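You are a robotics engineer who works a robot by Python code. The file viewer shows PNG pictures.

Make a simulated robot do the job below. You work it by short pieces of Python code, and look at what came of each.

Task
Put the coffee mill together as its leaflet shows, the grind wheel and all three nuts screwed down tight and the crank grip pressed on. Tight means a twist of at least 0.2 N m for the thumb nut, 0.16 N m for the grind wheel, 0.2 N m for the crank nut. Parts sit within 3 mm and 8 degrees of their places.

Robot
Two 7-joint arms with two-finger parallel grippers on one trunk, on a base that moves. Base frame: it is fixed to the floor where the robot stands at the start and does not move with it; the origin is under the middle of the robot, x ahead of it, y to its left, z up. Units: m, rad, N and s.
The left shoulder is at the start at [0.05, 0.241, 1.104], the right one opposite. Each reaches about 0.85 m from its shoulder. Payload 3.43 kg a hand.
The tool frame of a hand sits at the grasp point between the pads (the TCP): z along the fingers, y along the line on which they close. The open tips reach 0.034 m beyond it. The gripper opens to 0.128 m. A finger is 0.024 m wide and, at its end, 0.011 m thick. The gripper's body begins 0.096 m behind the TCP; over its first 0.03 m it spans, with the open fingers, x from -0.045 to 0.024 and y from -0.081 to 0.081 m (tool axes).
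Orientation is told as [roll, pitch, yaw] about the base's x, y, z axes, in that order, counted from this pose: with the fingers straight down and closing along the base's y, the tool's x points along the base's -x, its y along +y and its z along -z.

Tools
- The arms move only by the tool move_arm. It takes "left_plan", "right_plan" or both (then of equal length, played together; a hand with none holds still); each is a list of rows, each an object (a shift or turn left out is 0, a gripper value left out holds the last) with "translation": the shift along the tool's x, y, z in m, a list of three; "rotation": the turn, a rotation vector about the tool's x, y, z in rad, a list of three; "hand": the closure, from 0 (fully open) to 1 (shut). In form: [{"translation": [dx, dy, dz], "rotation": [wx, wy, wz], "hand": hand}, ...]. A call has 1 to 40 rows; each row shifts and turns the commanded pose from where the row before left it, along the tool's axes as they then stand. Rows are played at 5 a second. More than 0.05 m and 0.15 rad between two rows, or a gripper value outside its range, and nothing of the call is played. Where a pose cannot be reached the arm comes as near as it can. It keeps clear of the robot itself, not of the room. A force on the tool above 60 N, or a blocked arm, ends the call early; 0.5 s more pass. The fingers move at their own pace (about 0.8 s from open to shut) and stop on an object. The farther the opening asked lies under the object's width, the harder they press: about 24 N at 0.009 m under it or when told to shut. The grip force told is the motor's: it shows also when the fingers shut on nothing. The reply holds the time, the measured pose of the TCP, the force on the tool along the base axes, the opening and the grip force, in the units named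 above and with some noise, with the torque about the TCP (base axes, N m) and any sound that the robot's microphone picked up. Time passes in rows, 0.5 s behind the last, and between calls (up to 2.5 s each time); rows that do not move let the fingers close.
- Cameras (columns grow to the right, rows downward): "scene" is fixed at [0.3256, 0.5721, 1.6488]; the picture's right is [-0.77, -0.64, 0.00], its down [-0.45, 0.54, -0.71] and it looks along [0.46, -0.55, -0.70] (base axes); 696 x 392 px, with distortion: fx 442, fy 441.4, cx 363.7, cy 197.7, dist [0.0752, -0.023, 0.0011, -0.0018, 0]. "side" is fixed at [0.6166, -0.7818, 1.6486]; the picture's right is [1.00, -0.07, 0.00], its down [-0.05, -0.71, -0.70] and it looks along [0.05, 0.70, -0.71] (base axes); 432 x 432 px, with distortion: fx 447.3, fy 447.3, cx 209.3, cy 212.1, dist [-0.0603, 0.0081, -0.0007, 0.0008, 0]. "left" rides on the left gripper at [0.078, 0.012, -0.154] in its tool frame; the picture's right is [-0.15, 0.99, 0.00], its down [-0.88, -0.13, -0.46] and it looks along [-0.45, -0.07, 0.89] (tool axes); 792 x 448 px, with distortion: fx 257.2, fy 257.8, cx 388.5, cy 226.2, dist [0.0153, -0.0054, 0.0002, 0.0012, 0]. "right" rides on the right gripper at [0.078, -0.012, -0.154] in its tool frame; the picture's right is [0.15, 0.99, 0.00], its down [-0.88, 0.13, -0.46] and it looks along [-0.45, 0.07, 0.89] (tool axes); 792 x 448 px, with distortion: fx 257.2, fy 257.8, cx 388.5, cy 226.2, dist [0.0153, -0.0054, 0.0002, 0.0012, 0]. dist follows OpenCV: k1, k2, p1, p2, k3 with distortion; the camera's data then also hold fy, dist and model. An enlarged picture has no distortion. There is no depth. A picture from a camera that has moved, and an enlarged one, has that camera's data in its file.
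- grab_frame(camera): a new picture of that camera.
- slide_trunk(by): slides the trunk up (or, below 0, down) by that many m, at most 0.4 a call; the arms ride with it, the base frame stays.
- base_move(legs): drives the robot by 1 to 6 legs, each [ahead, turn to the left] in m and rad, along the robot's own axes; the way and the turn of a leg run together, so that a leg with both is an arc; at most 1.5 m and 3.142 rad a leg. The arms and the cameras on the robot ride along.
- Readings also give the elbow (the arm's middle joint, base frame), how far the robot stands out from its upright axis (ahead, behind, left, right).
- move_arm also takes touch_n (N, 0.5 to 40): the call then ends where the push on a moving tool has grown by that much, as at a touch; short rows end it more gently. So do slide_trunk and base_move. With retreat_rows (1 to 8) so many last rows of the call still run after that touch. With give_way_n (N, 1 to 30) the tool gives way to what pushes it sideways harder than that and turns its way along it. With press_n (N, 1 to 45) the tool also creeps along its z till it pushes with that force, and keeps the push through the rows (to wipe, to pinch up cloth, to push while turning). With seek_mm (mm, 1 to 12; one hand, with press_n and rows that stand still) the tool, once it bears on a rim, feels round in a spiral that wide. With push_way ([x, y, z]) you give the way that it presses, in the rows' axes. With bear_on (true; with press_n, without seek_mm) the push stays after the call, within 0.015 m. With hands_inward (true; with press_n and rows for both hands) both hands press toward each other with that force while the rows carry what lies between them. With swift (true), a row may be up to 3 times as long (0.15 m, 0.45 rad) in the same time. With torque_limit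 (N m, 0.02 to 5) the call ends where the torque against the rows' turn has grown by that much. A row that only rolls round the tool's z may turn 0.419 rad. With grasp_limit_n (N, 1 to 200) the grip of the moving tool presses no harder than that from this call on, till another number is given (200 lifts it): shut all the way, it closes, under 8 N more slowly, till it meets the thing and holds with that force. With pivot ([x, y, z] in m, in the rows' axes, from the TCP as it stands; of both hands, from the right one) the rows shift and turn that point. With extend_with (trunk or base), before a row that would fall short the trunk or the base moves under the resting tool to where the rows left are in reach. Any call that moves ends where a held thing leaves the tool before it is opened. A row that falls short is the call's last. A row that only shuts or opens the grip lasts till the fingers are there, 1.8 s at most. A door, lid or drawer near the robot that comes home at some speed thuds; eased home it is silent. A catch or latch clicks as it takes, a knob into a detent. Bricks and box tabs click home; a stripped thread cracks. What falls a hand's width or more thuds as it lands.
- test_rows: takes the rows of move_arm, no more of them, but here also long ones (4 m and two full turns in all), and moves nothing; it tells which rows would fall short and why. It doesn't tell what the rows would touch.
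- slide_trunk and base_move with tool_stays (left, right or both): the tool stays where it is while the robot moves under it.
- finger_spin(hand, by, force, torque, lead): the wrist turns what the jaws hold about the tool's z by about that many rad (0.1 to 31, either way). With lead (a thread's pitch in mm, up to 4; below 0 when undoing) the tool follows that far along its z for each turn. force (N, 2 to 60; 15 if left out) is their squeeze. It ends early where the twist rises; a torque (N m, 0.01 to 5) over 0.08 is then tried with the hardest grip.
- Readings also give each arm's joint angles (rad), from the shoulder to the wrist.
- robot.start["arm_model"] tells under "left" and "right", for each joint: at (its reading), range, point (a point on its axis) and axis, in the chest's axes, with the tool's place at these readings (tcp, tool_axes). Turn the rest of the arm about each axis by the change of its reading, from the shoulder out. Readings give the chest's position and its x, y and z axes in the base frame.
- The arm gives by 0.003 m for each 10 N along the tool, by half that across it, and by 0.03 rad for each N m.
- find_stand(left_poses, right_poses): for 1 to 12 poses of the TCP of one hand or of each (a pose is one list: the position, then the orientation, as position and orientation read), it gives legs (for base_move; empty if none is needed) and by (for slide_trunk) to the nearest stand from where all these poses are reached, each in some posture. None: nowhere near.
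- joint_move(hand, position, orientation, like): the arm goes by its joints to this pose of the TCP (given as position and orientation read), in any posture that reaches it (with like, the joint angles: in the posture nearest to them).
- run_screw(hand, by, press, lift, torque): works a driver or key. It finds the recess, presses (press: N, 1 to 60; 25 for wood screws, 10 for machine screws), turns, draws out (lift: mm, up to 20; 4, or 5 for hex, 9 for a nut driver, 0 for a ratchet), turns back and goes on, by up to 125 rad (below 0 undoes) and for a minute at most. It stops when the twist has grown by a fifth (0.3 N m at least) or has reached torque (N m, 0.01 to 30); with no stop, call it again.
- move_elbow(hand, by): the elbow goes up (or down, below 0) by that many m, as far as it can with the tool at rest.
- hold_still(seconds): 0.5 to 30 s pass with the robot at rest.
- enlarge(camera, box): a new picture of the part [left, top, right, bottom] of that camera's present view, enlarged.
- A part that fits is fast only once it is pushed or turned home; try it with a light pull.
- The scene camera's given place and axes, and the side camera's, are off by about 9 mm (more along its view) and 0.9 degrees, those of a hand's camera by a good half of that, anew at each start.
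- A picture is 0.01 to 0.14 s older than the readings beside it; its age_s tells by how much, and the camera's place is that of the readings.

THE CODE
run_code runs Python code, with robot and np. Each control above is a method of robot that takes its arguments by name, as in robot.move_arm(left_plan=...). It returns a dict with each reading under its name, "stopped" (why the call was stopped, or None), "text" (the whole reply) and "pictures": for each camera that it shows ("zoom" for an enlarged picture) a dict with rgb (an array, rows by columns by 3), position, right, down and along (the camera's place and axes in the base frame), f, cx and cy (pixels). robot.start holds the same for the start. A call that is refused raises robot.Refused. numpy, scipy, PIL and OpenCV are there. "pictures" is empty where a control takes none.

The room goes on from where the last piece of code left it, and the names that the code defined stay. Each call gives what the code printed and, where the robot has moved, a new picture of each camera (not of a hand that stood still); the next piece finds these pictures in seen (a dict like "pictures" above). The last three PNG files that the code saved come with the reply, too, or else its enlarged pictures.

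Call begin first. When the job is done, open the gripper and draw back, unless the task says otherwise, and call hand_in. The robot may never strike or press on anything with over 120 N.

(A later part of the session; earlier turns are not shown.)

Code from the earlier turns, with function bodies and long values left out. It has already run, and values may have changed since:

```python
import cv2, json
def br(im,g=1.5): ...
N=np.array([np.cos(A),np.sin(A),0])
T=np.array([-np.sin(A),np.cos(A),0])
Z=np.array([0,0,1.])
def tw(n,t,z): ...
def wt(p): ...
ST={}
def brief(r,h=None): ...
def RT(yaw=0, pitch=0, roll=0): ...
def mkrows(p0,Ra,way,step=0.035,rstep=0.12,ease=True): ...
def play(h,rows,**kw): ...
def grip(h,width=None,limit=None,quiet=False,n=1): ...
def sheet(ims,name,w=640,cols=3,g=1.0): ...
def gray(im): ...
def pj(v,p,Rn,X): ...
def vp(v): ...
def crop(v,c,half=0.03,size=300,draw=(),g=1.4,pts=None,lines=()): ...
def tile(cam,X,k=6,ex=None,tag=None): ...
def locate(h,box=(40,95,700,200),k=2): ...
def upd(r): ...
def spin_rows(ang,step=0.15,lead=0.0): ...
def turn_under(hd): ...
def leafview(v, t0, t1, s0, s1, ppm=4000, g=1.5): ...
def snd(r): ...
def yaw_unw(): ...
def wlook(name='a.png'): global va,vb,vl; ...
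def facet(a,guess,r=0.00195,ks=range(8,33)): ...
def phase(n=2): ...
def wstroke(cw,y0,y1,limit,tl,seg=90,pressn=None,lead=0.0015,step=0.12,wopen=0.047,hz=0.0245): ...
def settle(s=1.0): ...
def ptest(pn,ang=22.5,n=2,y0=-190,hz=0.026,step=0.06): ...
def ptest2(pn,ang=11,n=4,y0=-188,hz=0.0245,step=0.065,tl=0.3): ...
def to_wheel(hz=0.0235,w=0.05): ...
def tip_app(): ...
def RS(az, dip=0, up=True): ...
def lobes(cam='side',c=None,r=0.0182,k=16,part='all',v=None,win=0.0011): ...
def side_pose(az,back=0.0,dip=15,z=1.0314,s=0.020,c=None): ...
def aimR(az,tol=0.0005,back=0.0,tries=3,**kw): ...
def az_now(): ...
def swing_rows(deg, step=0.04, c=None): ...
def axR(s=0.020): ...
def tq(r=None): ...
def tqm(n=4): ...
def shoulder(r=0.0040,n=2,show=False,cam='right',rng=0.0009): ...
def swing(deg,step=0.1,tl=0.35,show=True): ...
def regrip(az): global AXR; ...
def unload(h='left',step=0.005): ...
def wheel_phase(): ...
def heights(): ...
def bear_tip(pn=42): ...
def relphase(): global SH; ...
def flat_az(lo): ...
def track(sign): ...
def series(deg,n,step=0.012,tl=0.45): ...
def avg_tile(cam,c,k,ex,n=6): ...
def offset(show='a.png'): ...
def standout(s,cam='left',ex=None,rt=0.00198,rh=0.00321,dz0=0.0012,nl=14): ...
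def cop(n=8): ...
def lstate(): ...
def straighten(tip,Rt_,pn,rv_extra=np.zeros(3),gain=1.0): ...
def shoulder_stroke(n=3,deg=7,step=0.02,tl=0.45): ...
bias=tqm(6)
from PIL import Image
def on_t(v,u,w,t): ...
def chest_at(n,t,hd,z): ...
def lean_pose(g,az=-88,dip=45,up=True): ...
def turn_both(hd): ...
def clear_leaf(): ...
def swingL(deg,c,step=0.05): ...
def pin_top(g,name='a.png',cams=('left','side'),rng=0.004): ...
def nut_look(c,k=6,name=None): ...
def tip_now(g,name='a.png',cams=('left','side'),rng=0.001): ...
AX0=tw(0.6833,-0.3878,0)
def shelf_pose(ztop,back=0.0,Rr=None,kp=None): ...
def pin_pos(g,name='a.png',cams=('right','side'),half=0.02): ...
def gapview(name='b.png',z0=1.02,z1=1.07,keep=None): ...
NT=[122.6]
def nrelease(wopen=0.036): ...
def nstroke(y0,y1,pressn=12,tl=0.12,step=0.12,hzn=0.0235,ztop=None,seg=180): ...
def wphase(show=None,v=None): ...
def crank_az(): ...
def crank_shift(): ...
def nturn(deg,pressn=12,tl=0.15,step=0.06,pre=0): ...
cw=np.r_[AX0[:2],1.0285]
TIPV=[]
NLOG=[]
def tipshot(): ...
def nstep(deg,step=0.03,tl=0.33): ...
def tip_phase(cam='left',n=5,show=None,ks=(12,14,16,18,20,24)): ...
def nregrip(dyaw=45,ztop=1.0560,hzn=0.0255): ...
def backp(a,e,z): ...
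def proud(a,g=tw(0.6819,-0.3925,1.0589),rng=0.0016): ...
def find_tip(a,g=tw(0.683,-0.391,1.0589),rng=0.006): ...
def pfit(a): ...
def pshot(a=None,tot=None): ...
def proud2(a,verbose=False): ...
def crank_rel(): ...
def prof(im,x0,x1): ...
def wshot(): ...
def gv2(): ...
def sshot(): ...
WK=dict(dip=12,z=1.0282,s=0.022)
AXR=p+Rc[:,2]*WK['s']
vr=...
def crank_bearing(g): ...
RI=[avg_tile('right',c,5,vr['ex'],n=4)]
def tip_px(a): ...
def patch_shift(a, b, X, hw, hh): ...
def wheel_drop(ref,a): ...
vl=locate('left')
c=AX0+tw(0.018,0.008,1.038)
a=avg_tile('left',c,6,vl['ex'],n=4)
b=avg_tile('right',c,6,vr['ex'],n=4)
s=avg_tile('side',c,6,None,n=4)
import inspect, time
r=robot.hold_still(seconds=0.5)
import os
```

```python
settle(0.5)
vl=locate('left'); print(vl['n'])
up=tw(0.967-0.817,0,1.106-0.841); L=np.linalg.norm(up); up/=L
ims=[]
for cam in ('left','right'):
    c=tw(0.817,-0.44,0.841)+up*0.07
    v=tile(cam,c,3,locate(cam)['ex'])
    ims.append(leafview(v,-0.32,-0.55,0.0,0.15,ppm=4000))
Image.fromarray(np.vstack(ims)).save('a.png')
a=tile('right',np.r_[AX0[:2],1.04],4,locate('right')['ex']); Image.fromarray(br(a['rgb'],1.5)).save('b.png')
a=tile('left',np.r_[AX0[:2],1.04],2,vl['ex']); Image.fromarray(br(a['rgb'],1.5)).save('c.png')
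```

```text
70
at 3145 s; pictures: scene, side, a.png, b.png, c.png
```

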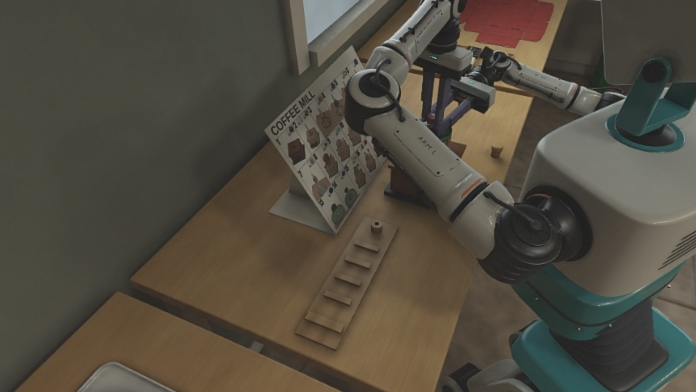

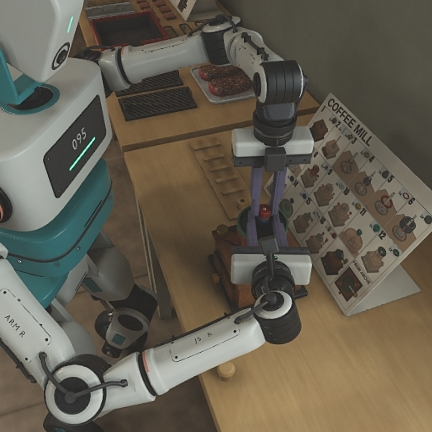

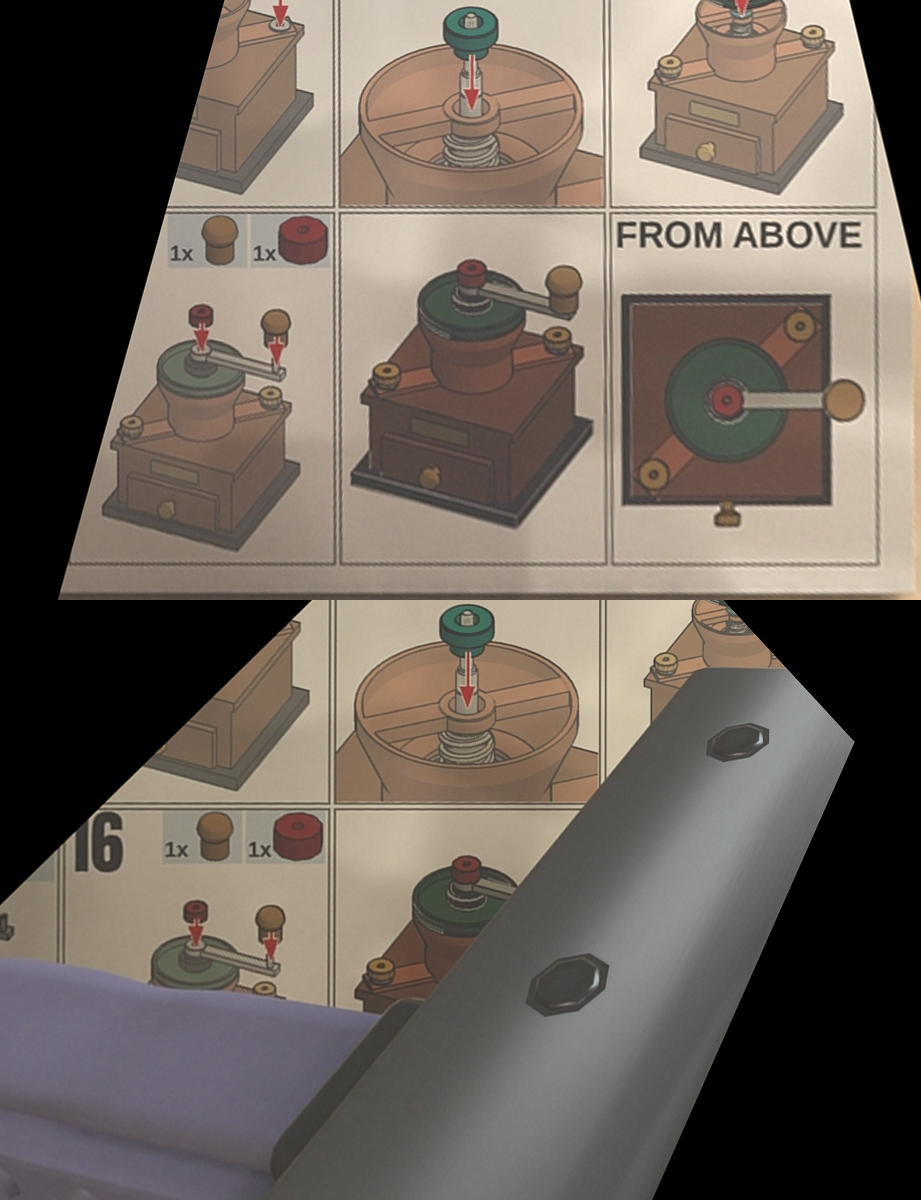

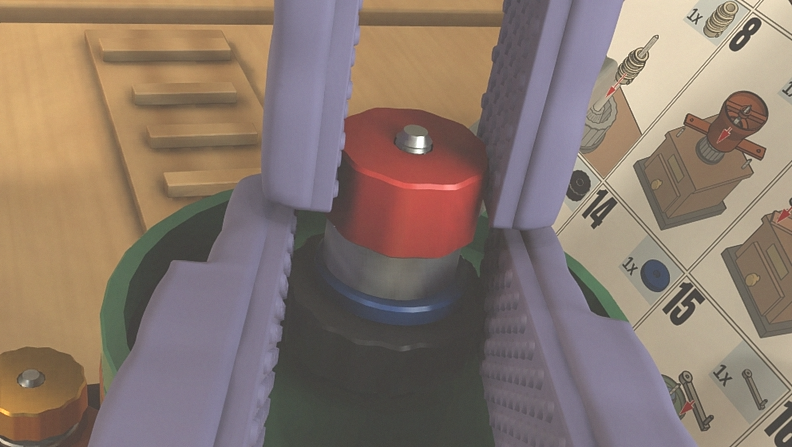

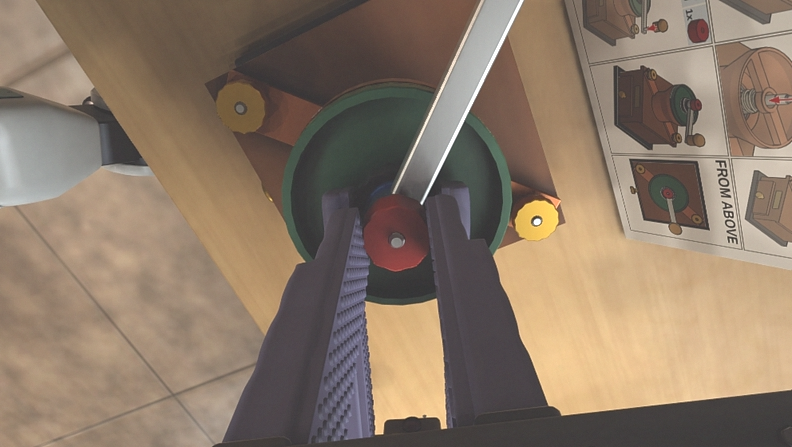

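```python
print('twist',np.round(tqm(3)-bias,3),'yaw',yaw_unw())
play('left',spin_rows(np.radians(-3.0),0.02)); print('twist',np.round(tqm(3)-bias,3),'yaw',yaw_unw())
grip('right',0.048,n=2); print('twist',np.round(tqm(2)-bias,3))
y0=yaw_unw()
r=upd(robot.move_arm(left_plan=spin_rows(np.radians(-45),0.06),torque_limit=0.2)); brief(r,'left'); settle(0.5)
print('turned',yaw_unw()-y0,'twist',np.round(tqm(2)-bias,3),'crank',crank_bearing(86))
vr=locate('right'); vl=locate('left')
a=tile('right',np.r_[AX0[:2],1.035],4,vr['ex']); Image.fromarray(br(a['rgb'],2.0)).save('b.png')
a=tile('left',np.r_[AX0[:2],1.04],2,vl['ex']); Image.fromarray(br(a['rgb'],1.5)).save('c.png')
```

```text
twist [-0.092 -0.088] yaw -105.53355695359159
twist [0.042 0.082] yaw -102.66876797793746
right ntz [ 0.6756 -0.4086  1.0335] ori [   0.    77.9 -110.1] F [-0.16, -0.16, 0.94] w 0.0484 g 0.1 q [ 1.02  0.44 -0.89  1.3  -0.9   1.28 -1.26]
  >> right joints allow a turn about the tool's z of: [5.061, -1.745]
twist [0.038 0.03 ]
left ntz [ 0.6835 -0.3877  1.0806] ori [ -0.3  -0.1 -57.7] F [-0.2, -0.2, -0.7] w 0.0242 g 24.0 q [ 1.9   0.25 -1.55  1.33  1.86 -1.74  0.71]
  >> left joints allow a turn about the tool's z of: [3.665, -2.793]
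turned 44.862595358743455 twist [0.003 0.   ] crank 88.6
at 3155 s; pictures: scene, right, left, side, b.png, c.png
```

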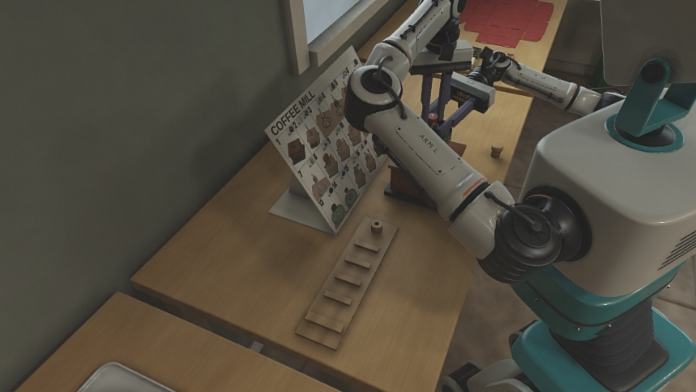

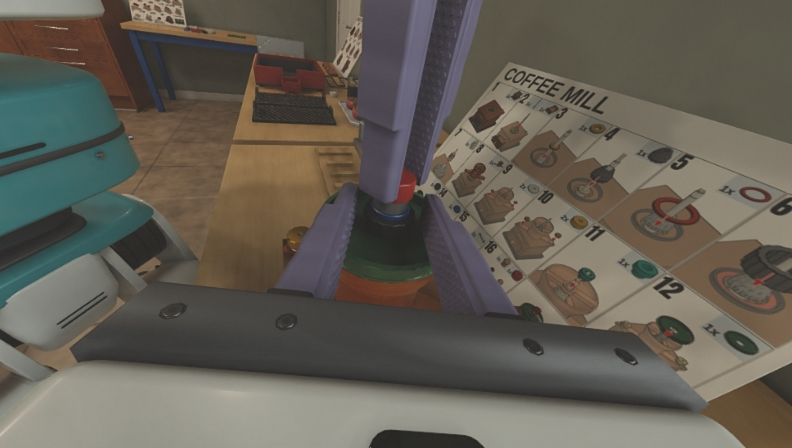

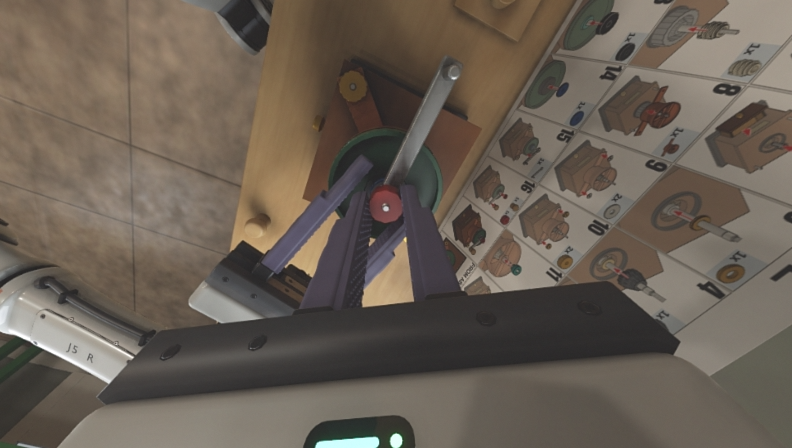

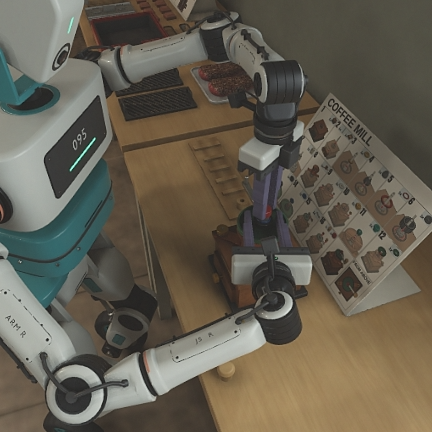

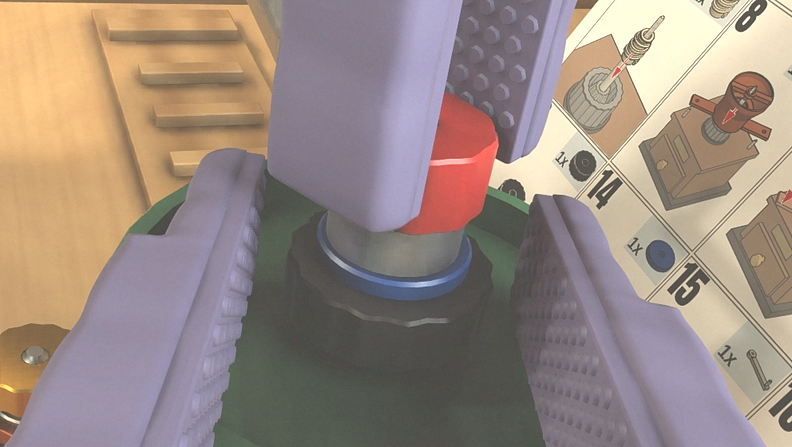

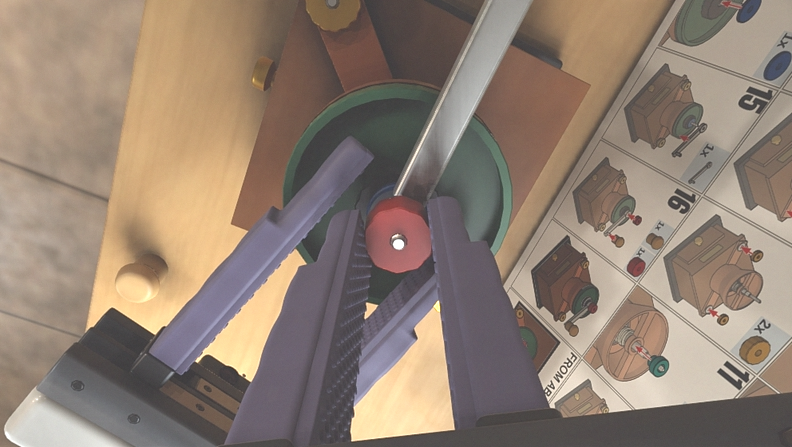

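```python
grip('right',None,limit=60,n=2); print('twist',np.round(tqm(2)-bias,3)); brief(ST,'left')
vr=locate('right'); cb=crank_bearing(88); print('crank',cb)
NT[0]=1268.0
for i in range(3):
    r,t=nstep(4,0.02,0.5); print('   crank',crank_bearing(86))
    if max(t)>0.45: break
```

```text
right ntz [ 0.6756 -0.4086  1.0336] ori [   0.1   77.9 -110.1] F [0.11, -0.22, -0.23] w 0.0347 g 23.6 q [ 1.03  0.44 -0.89  1.3  -0.9   1.28 -1.26]
  >> right joints allow a turn about the tool's z of: [5.061, -1.745]
twist [0.003 0.005]
left ntz [ 0.6835 -0.3877  1.0806] ori [ -0.3  -0.1 -57.7] F [-0.19, 0.37, 0.21] w 0.0242 g 23.8 q [ 1.9   0.25 -1.55  1.33  1.86 -1.74  0.71]
crank 88.5
total 1271 yaw -61 R 0.39 0.30 L 0.45 0.32 FL [-0.03, 0.44, 2.78] w 0.0243 0.0347 []
   crank 86.7
total 1274 yaw -65 R 0.42 0.23 L 0.43 0.27 FL [-0.53, -0.27, -0.27] w 0.0244 0.0347 []
   crank 85.3
total 1278 yaw -69 R 0.32 0.23 L 0.41 0.23 FL [-0.22, 0.48, 0.04] w 0.0251 0.0347 []
   crank 83.9
at 3164 s; pictures: scene, right, left, side, 6052_zoom.png, 6053_zoom.png, 6054_zoom.png
```

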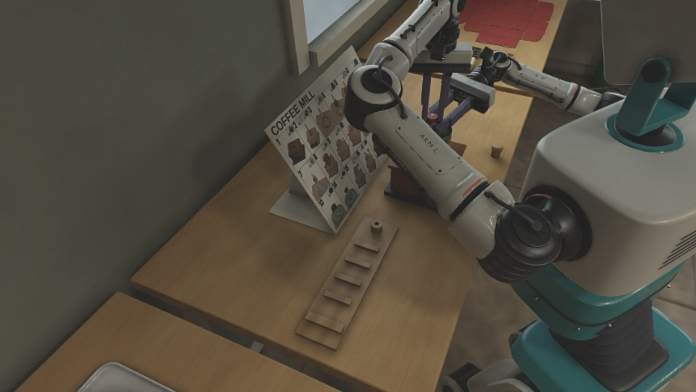

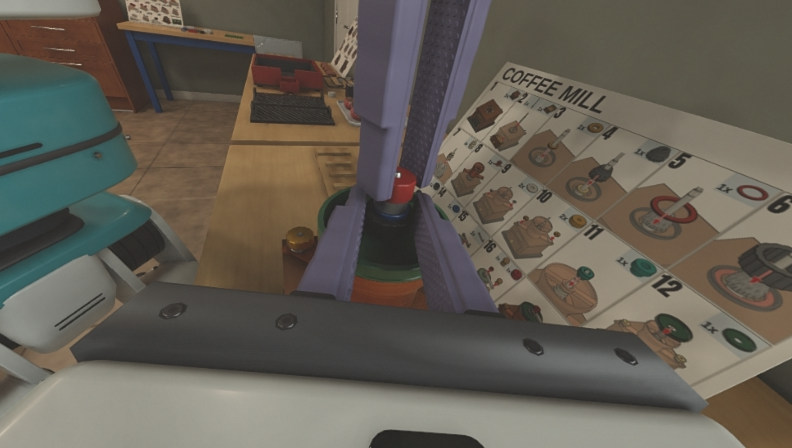

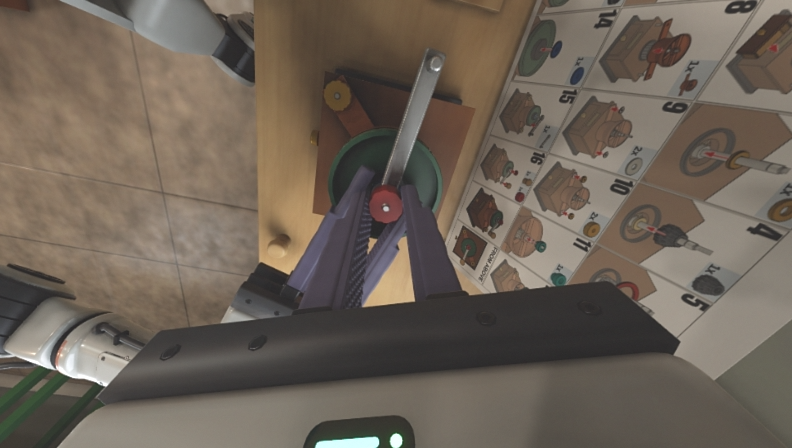

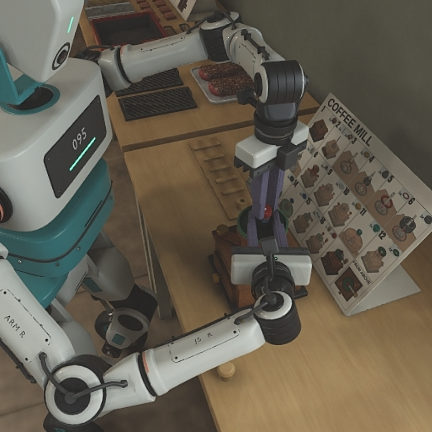

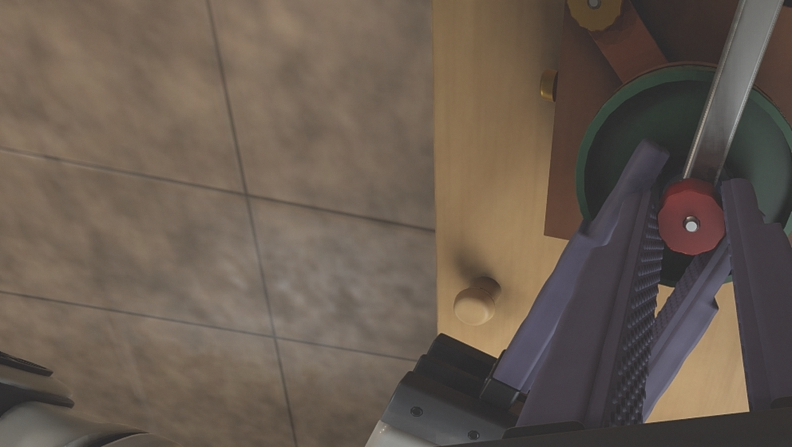

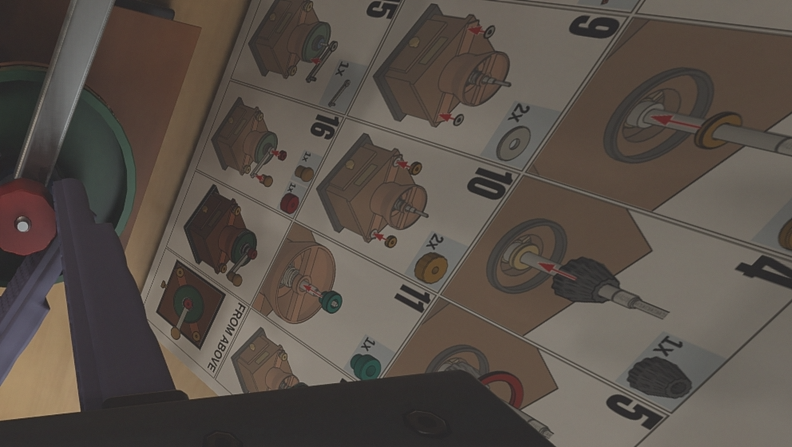

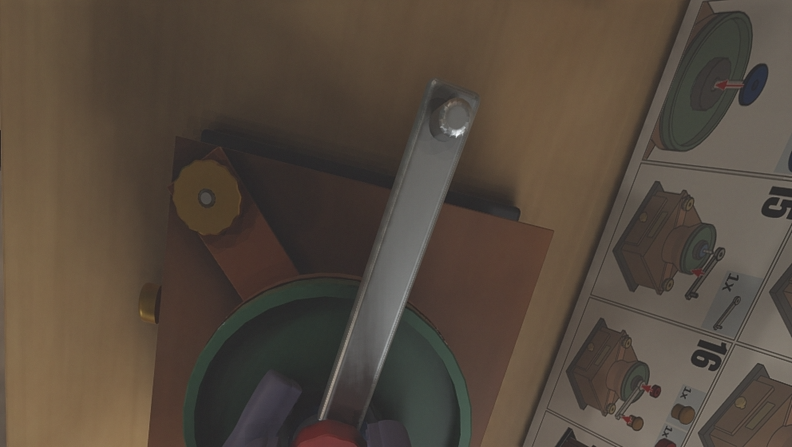

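```python
print(len(TIPV))
def unroll(a,r,z0,z1,az0,az1,c=None,g=2.6,ppd=8,ppm=16000):
    c=AX0 if c is None else c
    th=np.radians(np.arange(az0,az1,1/ppd)); zs=np.arange(z1,z0,-1/ppm)
    X=(c*[1,1,0]+r*(np.cos(th)[:,None]*N+np.sin(th)[:,None]*T))[None]+zs[:,None,None]*Z
    uv=pj(a,*vp(a),X.reshape(-1,3)).reshape(len(zs),len(th),2).astype(np.float32)
    return cv2.remap(a['rgb'].astype(np.float32),uv[...,0],uv[...,1],cv2.INTER_CUBIC)
ims=[]
for a in TIPV[-5:]:
    u=unroll(a,0.0178,1.018,1.032,195,305); u=np.clip((u-np.percentile(u,2))/(np.percentile(u,80)-np.percentile(u,2))*160,0,255).astype(np.uint8).copy()
    for x in range(0,u.shape[1],40): cv2.line(u,(x,0),(x,12),(0,255,255),1)
    ims.append(u)
Image.fromarray(np.vstack(ims)).save('a.png'); settle(0.5); print(np.round(tq()-bias,3))
```

```text
38
[-0.11  -0.165]
at 3165 s; pictures: scene, side, a.png
```

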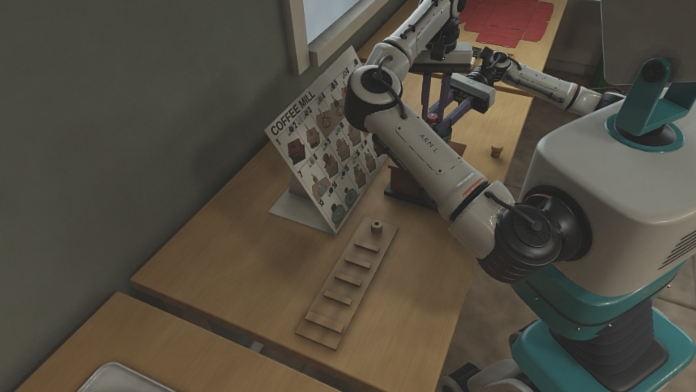

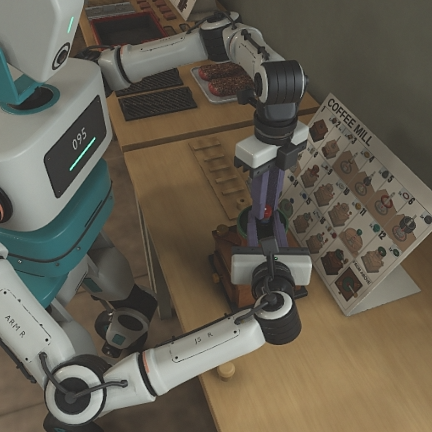

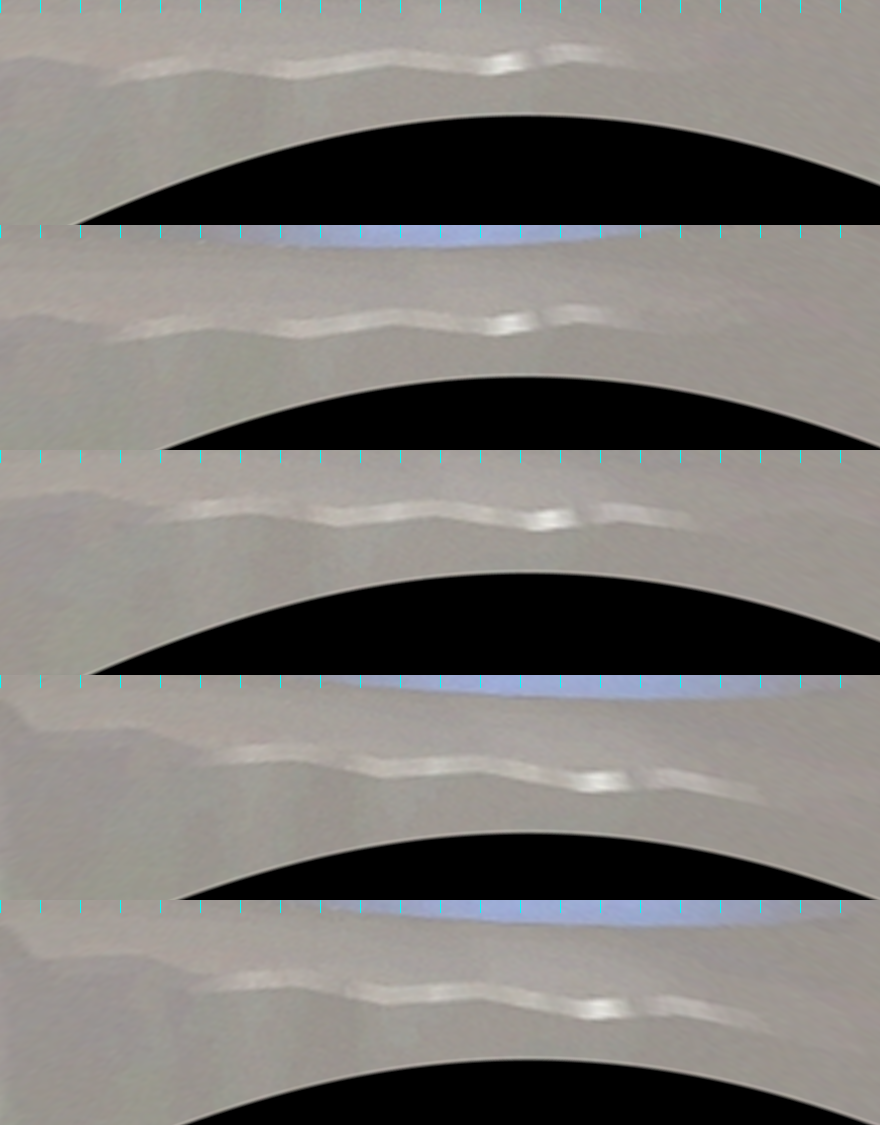

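```python
def common(a,ref):
    s=ref['f']/a['f']; M=np.array([[s,0,ref['cx']-s*a['cx']],[0,s,ref['cy']-s*a['cy']]],np.float32)
    return cv2.warpAffine(a['rgb'],M,ref['rgb'].shape[1::-1],flags=cv2.INTER_CUBIC)
ref=TIPV[-3]; ims=[common(a,ref) for a in TIPV[-3:]]
q=pj(ref,*vp(ref),AX0*[1,1,0]+0.0178*(np.cos(np.radians(249))*N+np.sin(np.radians(249))*T)+Z*1.0282)[0]; print(q)
out=[]
for im in ims:
    c=im[max(0,int(q[1])-130):int(q[1])+20,int(q[0])-130:int(q[0])+130]; c=br(cv2.resize(c,None,fx=3.5,fy=3.5,interpolation=cv2.INTER_CUBIC),1.3).copy()
    for x in range(0,c.shape[1],35): cv2.line(c,(x,c.shape[0]-30),(x,c.shape[0]),(0,255,255),1)
    out.append(c)
Image.fromarray(np.vstack(out)).save('a.png')
g=[cv2.GaussianBlur(gray(i).astype(np.float32),(0,0),0.8) for i in ims]
def psh(g0,g1,x0,y0,x1,y1,m=8):
    t_=g0[y0:y1,x0:x1]; s_=g1[y0-m:y1+m,x0-m:x1+m]; k=6
    r_=cv2.matchTemplate(cv2.resize(s_,None,fx=k,fy=k,interpolation=cv2.INTER_CUBIC),cv2.resize(t_,None,fx=k,fy=k,interpolation=cv2.INTER_CUBIC),cv2.TM_CCOEFF_NORMED); _,mx,_,l=cv2.minMaxLoc(r_); return round(l[0]/k-m,2),round(l[1]/k-m,2),round(mx,2)
x,y=int(q[0]),int(q[1])
for j in (1,2): print('rim',psh(g[0],g[j],x-45,y-14,x+60,y+8),'washer',psh(g[0],g[j],x-75,y-95,x+85,y-22))
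print('px per deg',np.linalg.norm(np.diff(pj(ref,*vp(ref),np.array([AX0*[1,1,0]+0.0178*(np.cos(np.radians(k))*N+np.sin(np.radians(k))*T)+Z*1.0282 for k in (249,250)])),axis=0)))
settle(0.5)
```

```text
[369.2648 427.3945]
rim (0.0, 0.0, 1.0) washer (-0.17, 0.0, 0.96)
rim (0.0, 0.17, 1.0) washer (-0.17, 0.17, 0.96)
px per deg 1.8493362743211978
at 3165 s; pictures: scene, side, a.png
```

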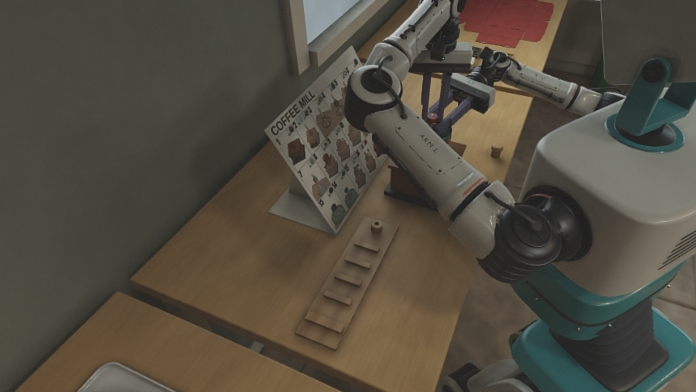

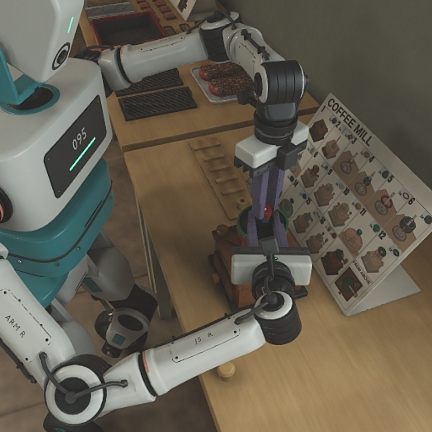

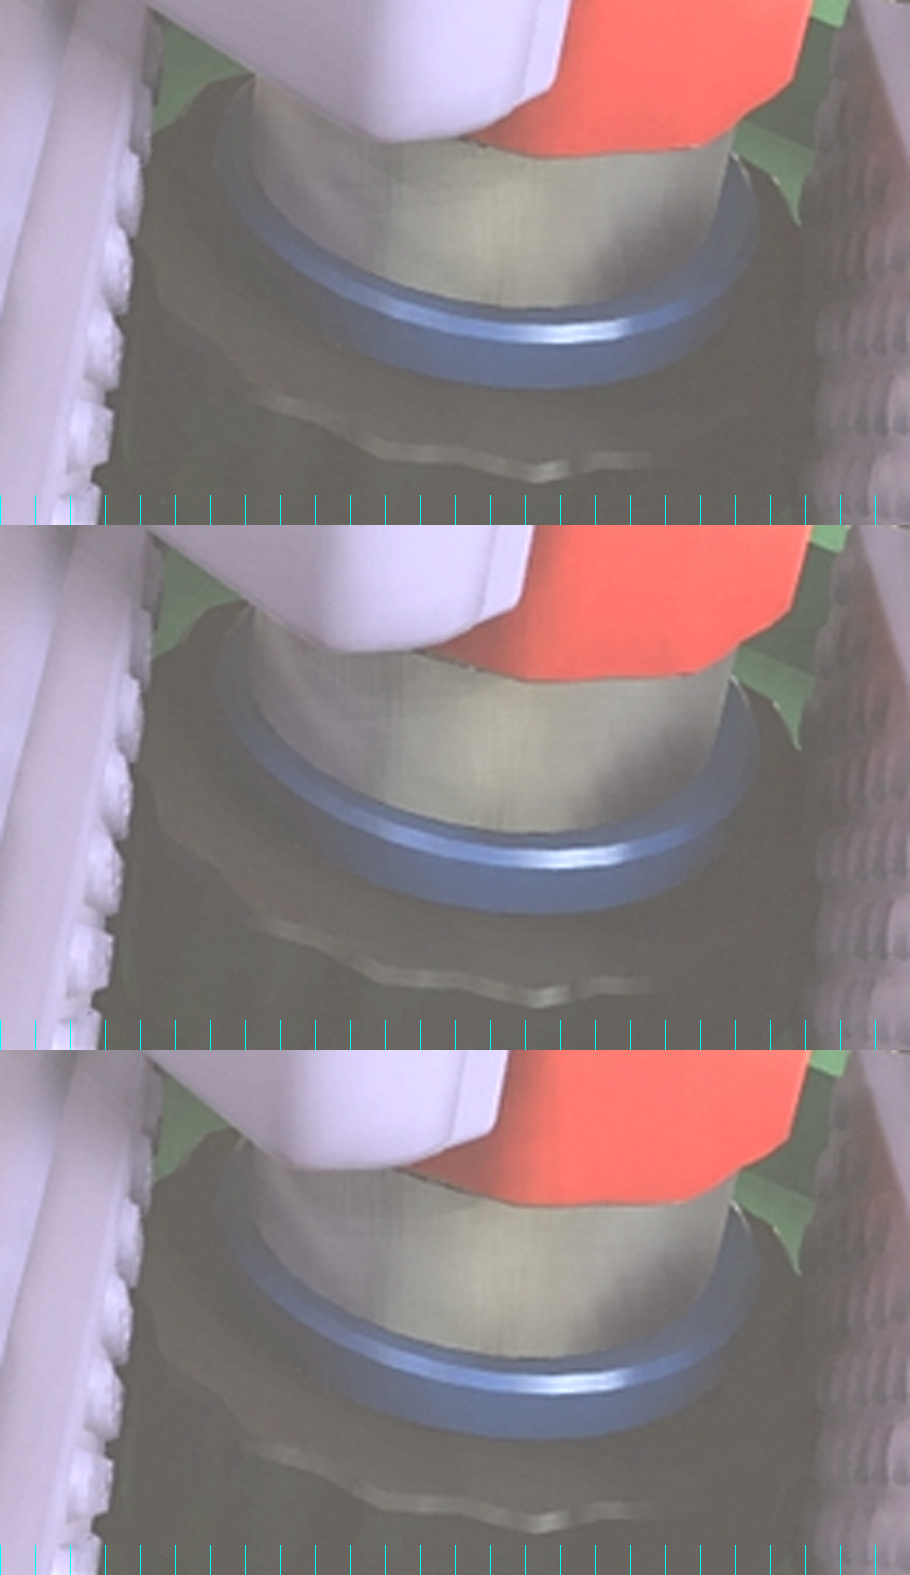

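```python
for i in range(22,35):
    a=TIPV[i]
    try:
        ct,dz,ph,inl,n_,e,b=pfit(a); print(i,'ph %.1f'%ph,'dz %.2f'%(dz*1000),'inl %.2f'%inl,n_)
    except Exception as ex: print(i,'fail',ex)
ims=[]
for i in (24,28,31,32,33,34):
    a=TIPV[i]; q=tip_px(a)[0]; c=a['rgb'][int(q[1])-16:int(q[1])+34,int(q[0])-30:int(q[0])+30]; ims.append(cv2.resize(c,None,fx=8,fy=8,interpolation=cv2.INTER_CUBIC))
sheet(ims,'a.png',w=480); settle(0.5)
```

```text
22 ph 25.6 dz 2367.80 inl 0.67 103
23 ph 17.2 dz 2374.01 inl 0.67 91
24 ph 9.3 dz 2489.10 inl 0.68 97
25 ph 1.2 dz 2502.76 inl 0.64 104
26 ph 34.4 dz 2462.02 inl 0.59 106
27 ph 4.0 dz 2398.03 inl 0.77 105
28 ph 6.9 dz 2409.70 inl 0.70 105
29 ph 11.9 dz 2330.56 inl 0.66 105
30 ph 23.7 dz 2684.50 inl 0.77 103
31 ph 15.1 dz 2680.13 inl 0.76 101
32 ph 7.2 dz 2671.70 inl 0.74 100
33 ph 35.5 dz 2629.23 inl 0.75 102
34 ph 28.2 dz 2698.88 inl 0.71 103
at 3166 s; pictures: scene, side, a.png
```

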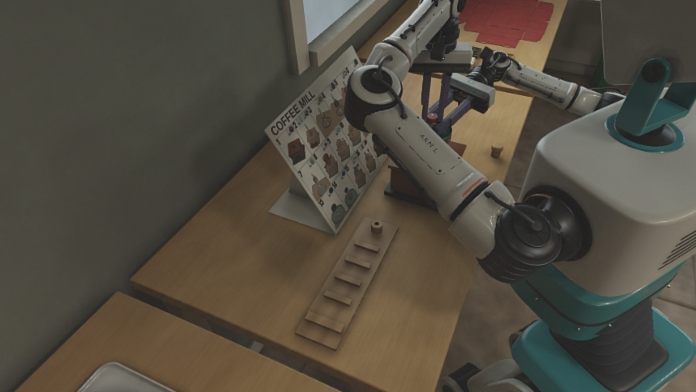

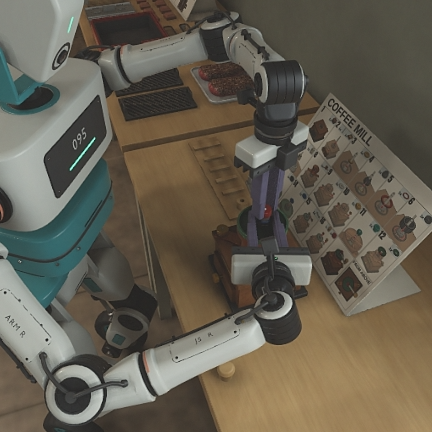

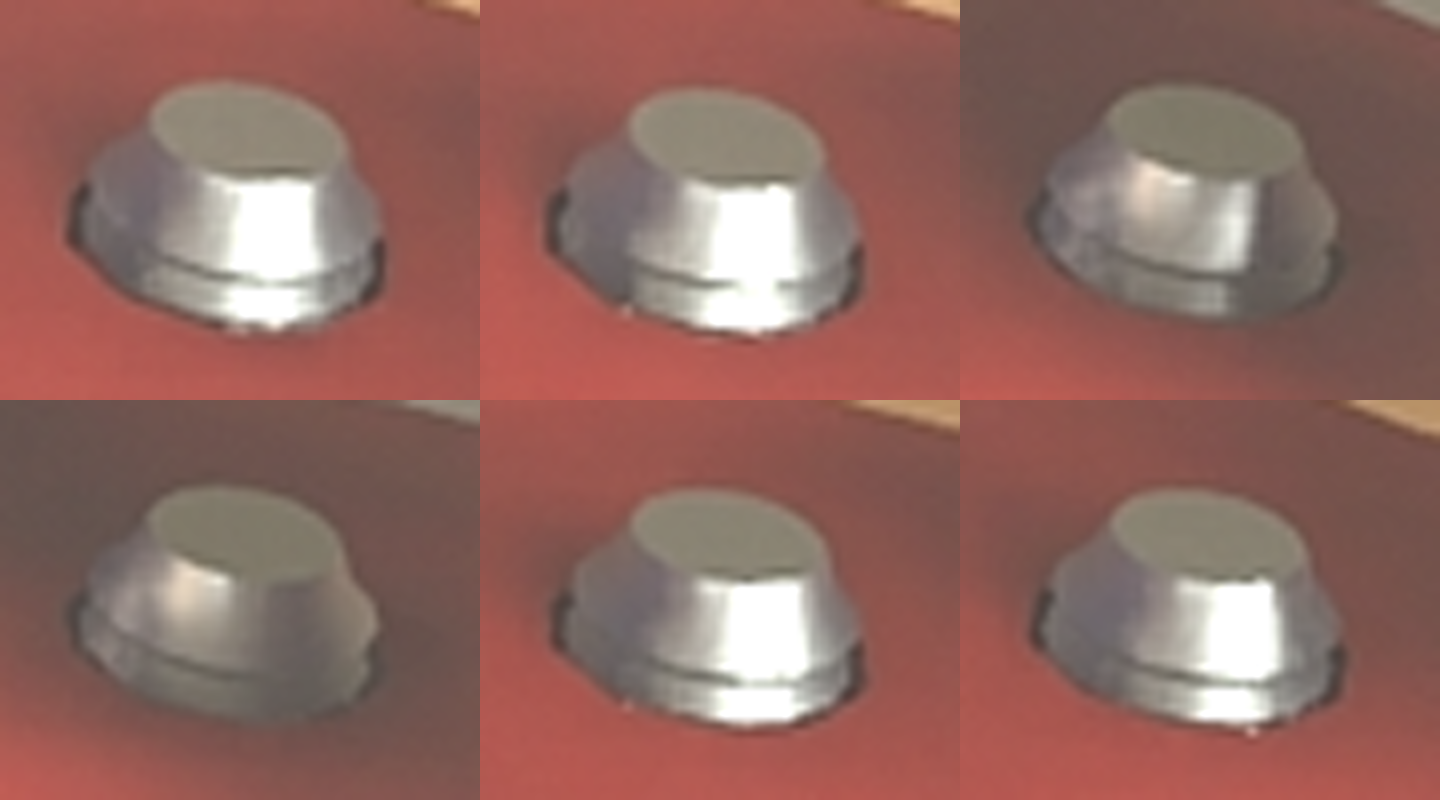

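```python
cb=crank_bearing(84); print('crank',cb,'yaw',yaw_unw())
yf=-57.7-(88.5-cb)-36+1.0
nregrip(yf-yaw_unw())
cb0=crank_bearing(84); print('crank',cb0,'twist',np.round(tqm(3)-bias,3))
SL=[]
def slow(deg,n,tl=0.6,g=84):
    r=upd(robot.move_arm(left_plan=[{'rotation':[0,0,np.radians(deg)/n]}]*n,torque_limit=tl)); t=-(np.array(tq(r))-bias); t2=-(tqm(2)-bias); cb=crank_bearing(g)
    SL.append((yaw_unw(),cb,*t,*t2)); print('clock',r['text'].split('\n')[0][-10:],'yaw %.1f crank %.1f'%(yaw_unw(),cb),'R %.2f %.2f L %.2f %.2f'%(t[0],t2[0],t[1],t2[1]),'w',ST['left_width'],ST['right_width'],ST['left_mean force'],[s[:60] for s in snd(r) if 'joints allow' not in s]); return t,t2,cb
for i in range(3):
    t,t2,cb=slow(2,10)
    if ST['left_width']>0.0247: break
Image.fromarray(br(tipshot()['rgb'],1.0)).save('a.png')
```

```text
crank 83.9 yaw -69.43721586034971
[ 0.6844 -0.3877  1.0589] r [1.95] good 1 / 1 [0.73]
regrip yaw -98 w 0.0253 [0.2, 0.54, 0.62] [-0.13, 0.04, 0.12]
crank 83.9 twist [-0.024 -0.045]
clock ck: 3174.5 yaw -99.2 crank 83.8 R 0.04 0.05 L 0.06 0.05 w 0.025 0.0347 [0.01, 0.08, 0.02] []
at 3176 s; pictures: scene, left, side, a.png
```

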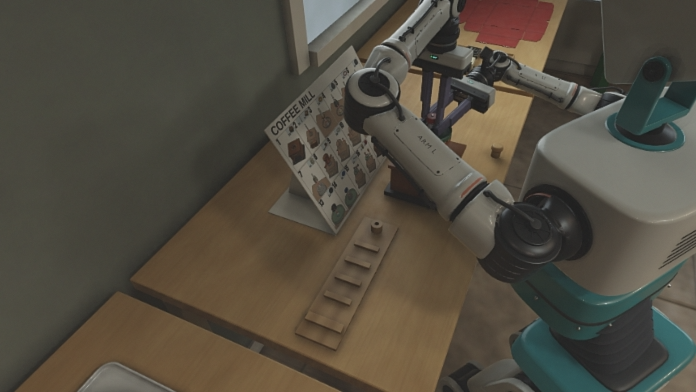

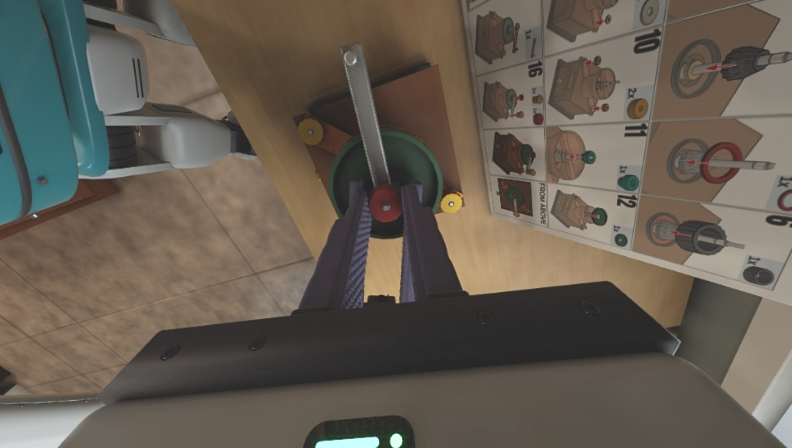

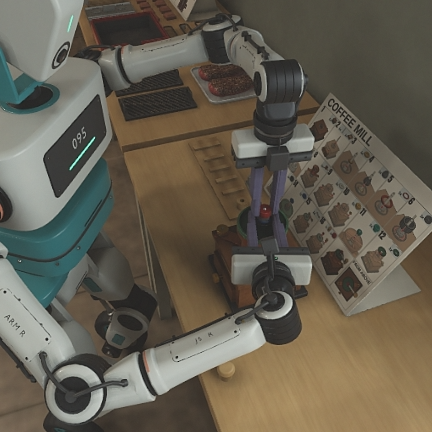

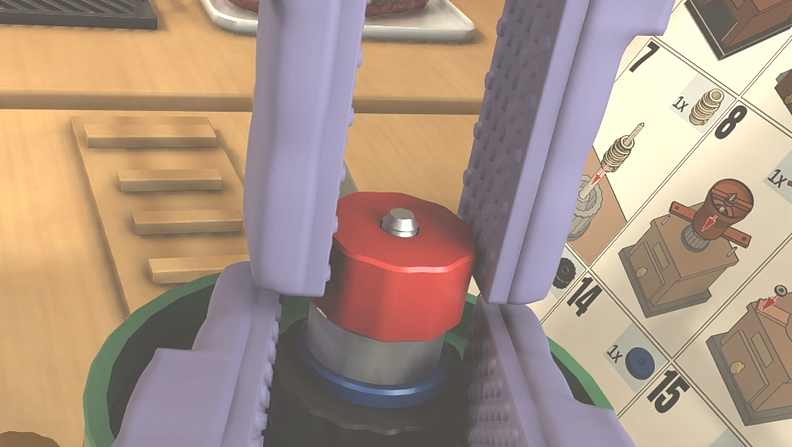

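```python
nregrip(-106.5-yaw_unw())
cb0=crank_bearing(84); print('crank',cb0,'twist',np.round(tqm(3)-bias,3))
for i in range(4):
    t,t2,cb=slow(2,10)
    if ST['left_width']>0.0247: break
Image.fromarray(br(tipshot()['rgb'],1.0)).save('a.png')
```

```text
[ 0.6844 -0.3877  1.0589] r [1.95] good 1 / 1 [0.73]
regrip yaw -107 w 0.0242 [0.63, 0.07, 0.77] [-0.45, -0.32, 0.05]
crank 84.2 twist [-0.007  0.012]
clock ck: 3182.2 yaw -108.5 crank 83.0 R 0.27 0.16 L 0.23 0.17 w 0.0242 0.0347 [0.61, 0.31, 2.35] []
clock ck: 3185.4 yaw -110.6 crank 81.9 R 0.26 0.22 L 0.28 0.24 w 0.0243 0.0347 [0.02, 0.1, 0.27] []
clock ck: 3188.4 yaw -112.5 crank 80.8 R 0.34 0.21 L 0.33 0.20 w 0.0243 0.0347 [-0.18, 0.09, 2.87] []
clock ck: 3191.5 yaw -114.4 crank 79.8 R 0.28 0.19 L 0.33 0.21 w 0.0243 0.0347 [0.49, -0.05, 2.63] []
at 3193 s; pictures: scene, left, side, a.png
```

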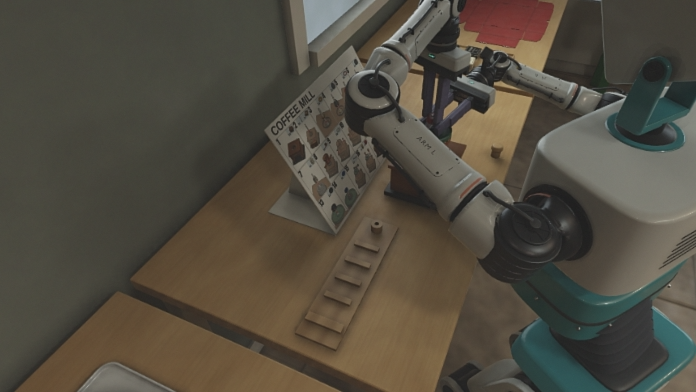

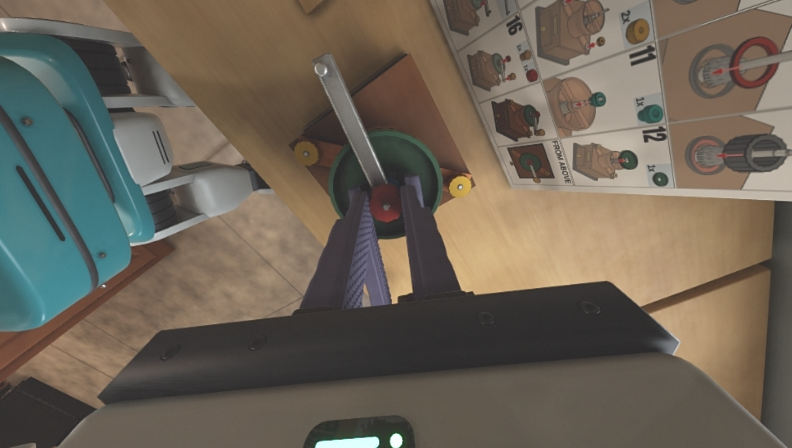

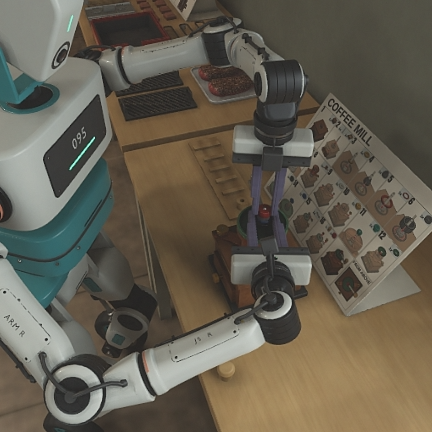

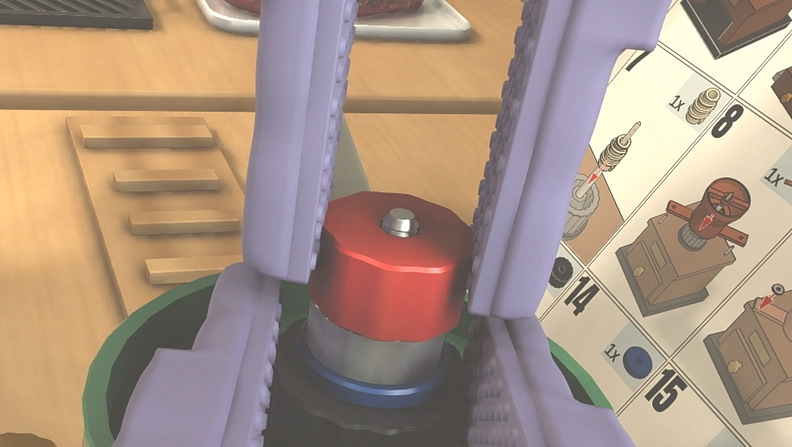

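```python
def nph():
    a=tipshot(); ct,dz,ph,inl,n_,e,b=pfit(a); return a,ph,dz
a0,ph0,dz0=nph(); print('ph %.1f dz %.2f'%(ph0,dz0),proud2(a0))
r=upd(robot.move_arm(left_plan=[{'rotation':[0,0,np.radians(3)/8]}]*8,torque_limit=0.6)); print('dyn',np.round(-(np.array(tq(r))-bias),2))
for i in range(8): print(i,np.round(-(tqm(3)-bias),3),ST['left_width'])
a1,ph1,dz1=nph(); print('ph %.1f dz %.2f'%(ph1,dz1),proud2(a1),'crank',crank_bearing(79),'yaw',yaw_unw())
for i in (31,32,33,34,-4,-3,-2,-1):
    try: print(i,np.round(wheel_drop(RI[0],TIPV[i]),2),np.round(proud2(TIPV[i]),2),'ph %.1f'%pfit(TIPV[i])[2])
    except Exception as ex: print(i,ex)
```

```text
ph 25.2 dz 2.62 (np.float64(2.5534995116241066), np.float64(0.02841929570267494), np.float64(2.619451782645379))
dyn [0.33 0.32]
0 [0.184 0.195] 0.0243
1 [0.107 0.122] 0.0243
2 [0.09  0.098] 0.0243
3 [0.101 0.092] 0.0243
4 [0.115 0.108] 0.0243
5 [0.102 0.105] 0.0243
6 [0.081 0.098] 0.0243
7 [0.084 0.095] 0.0243
ph 23.6 dz 2.54 (np.float64(2.600818715705011), np.float64(0.02732854560855606), np.float64(2.540448727653122)) crank 78.5 yaw -117.45107909231271
31 [46.16  1.36  0.83] [2.51 0.04 2.68] ph 15.1
32 [46.18  1.34  0.84] [2.56 0.03 2.67] ph 7.2
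33 [46.22  1.47  0.8 ] [2.49 0.03 2.63] ph 35.5
34 [45.98  1.43  0.81] [2.42 0.03 2.7 ] ph 28.2
-4 [46.29  1.27  0.8 ] [2.52 0.05 2.63] ph 32.5
-3 [46.49  1.26  0.8 ] [2.55 0.03 2.62] ph 25.3
-2 [46.49  1.27  0.8 ] [2.55 0.03 2.62] ph 25.2
-1 [46.52  1.26  0.79] [2.6  0.03 2.54] ph 23.6
at 3207 s; pictures: scene, left, side, 6194_zoom.png, 6195_zoom.png, 6196_zoom.png
```

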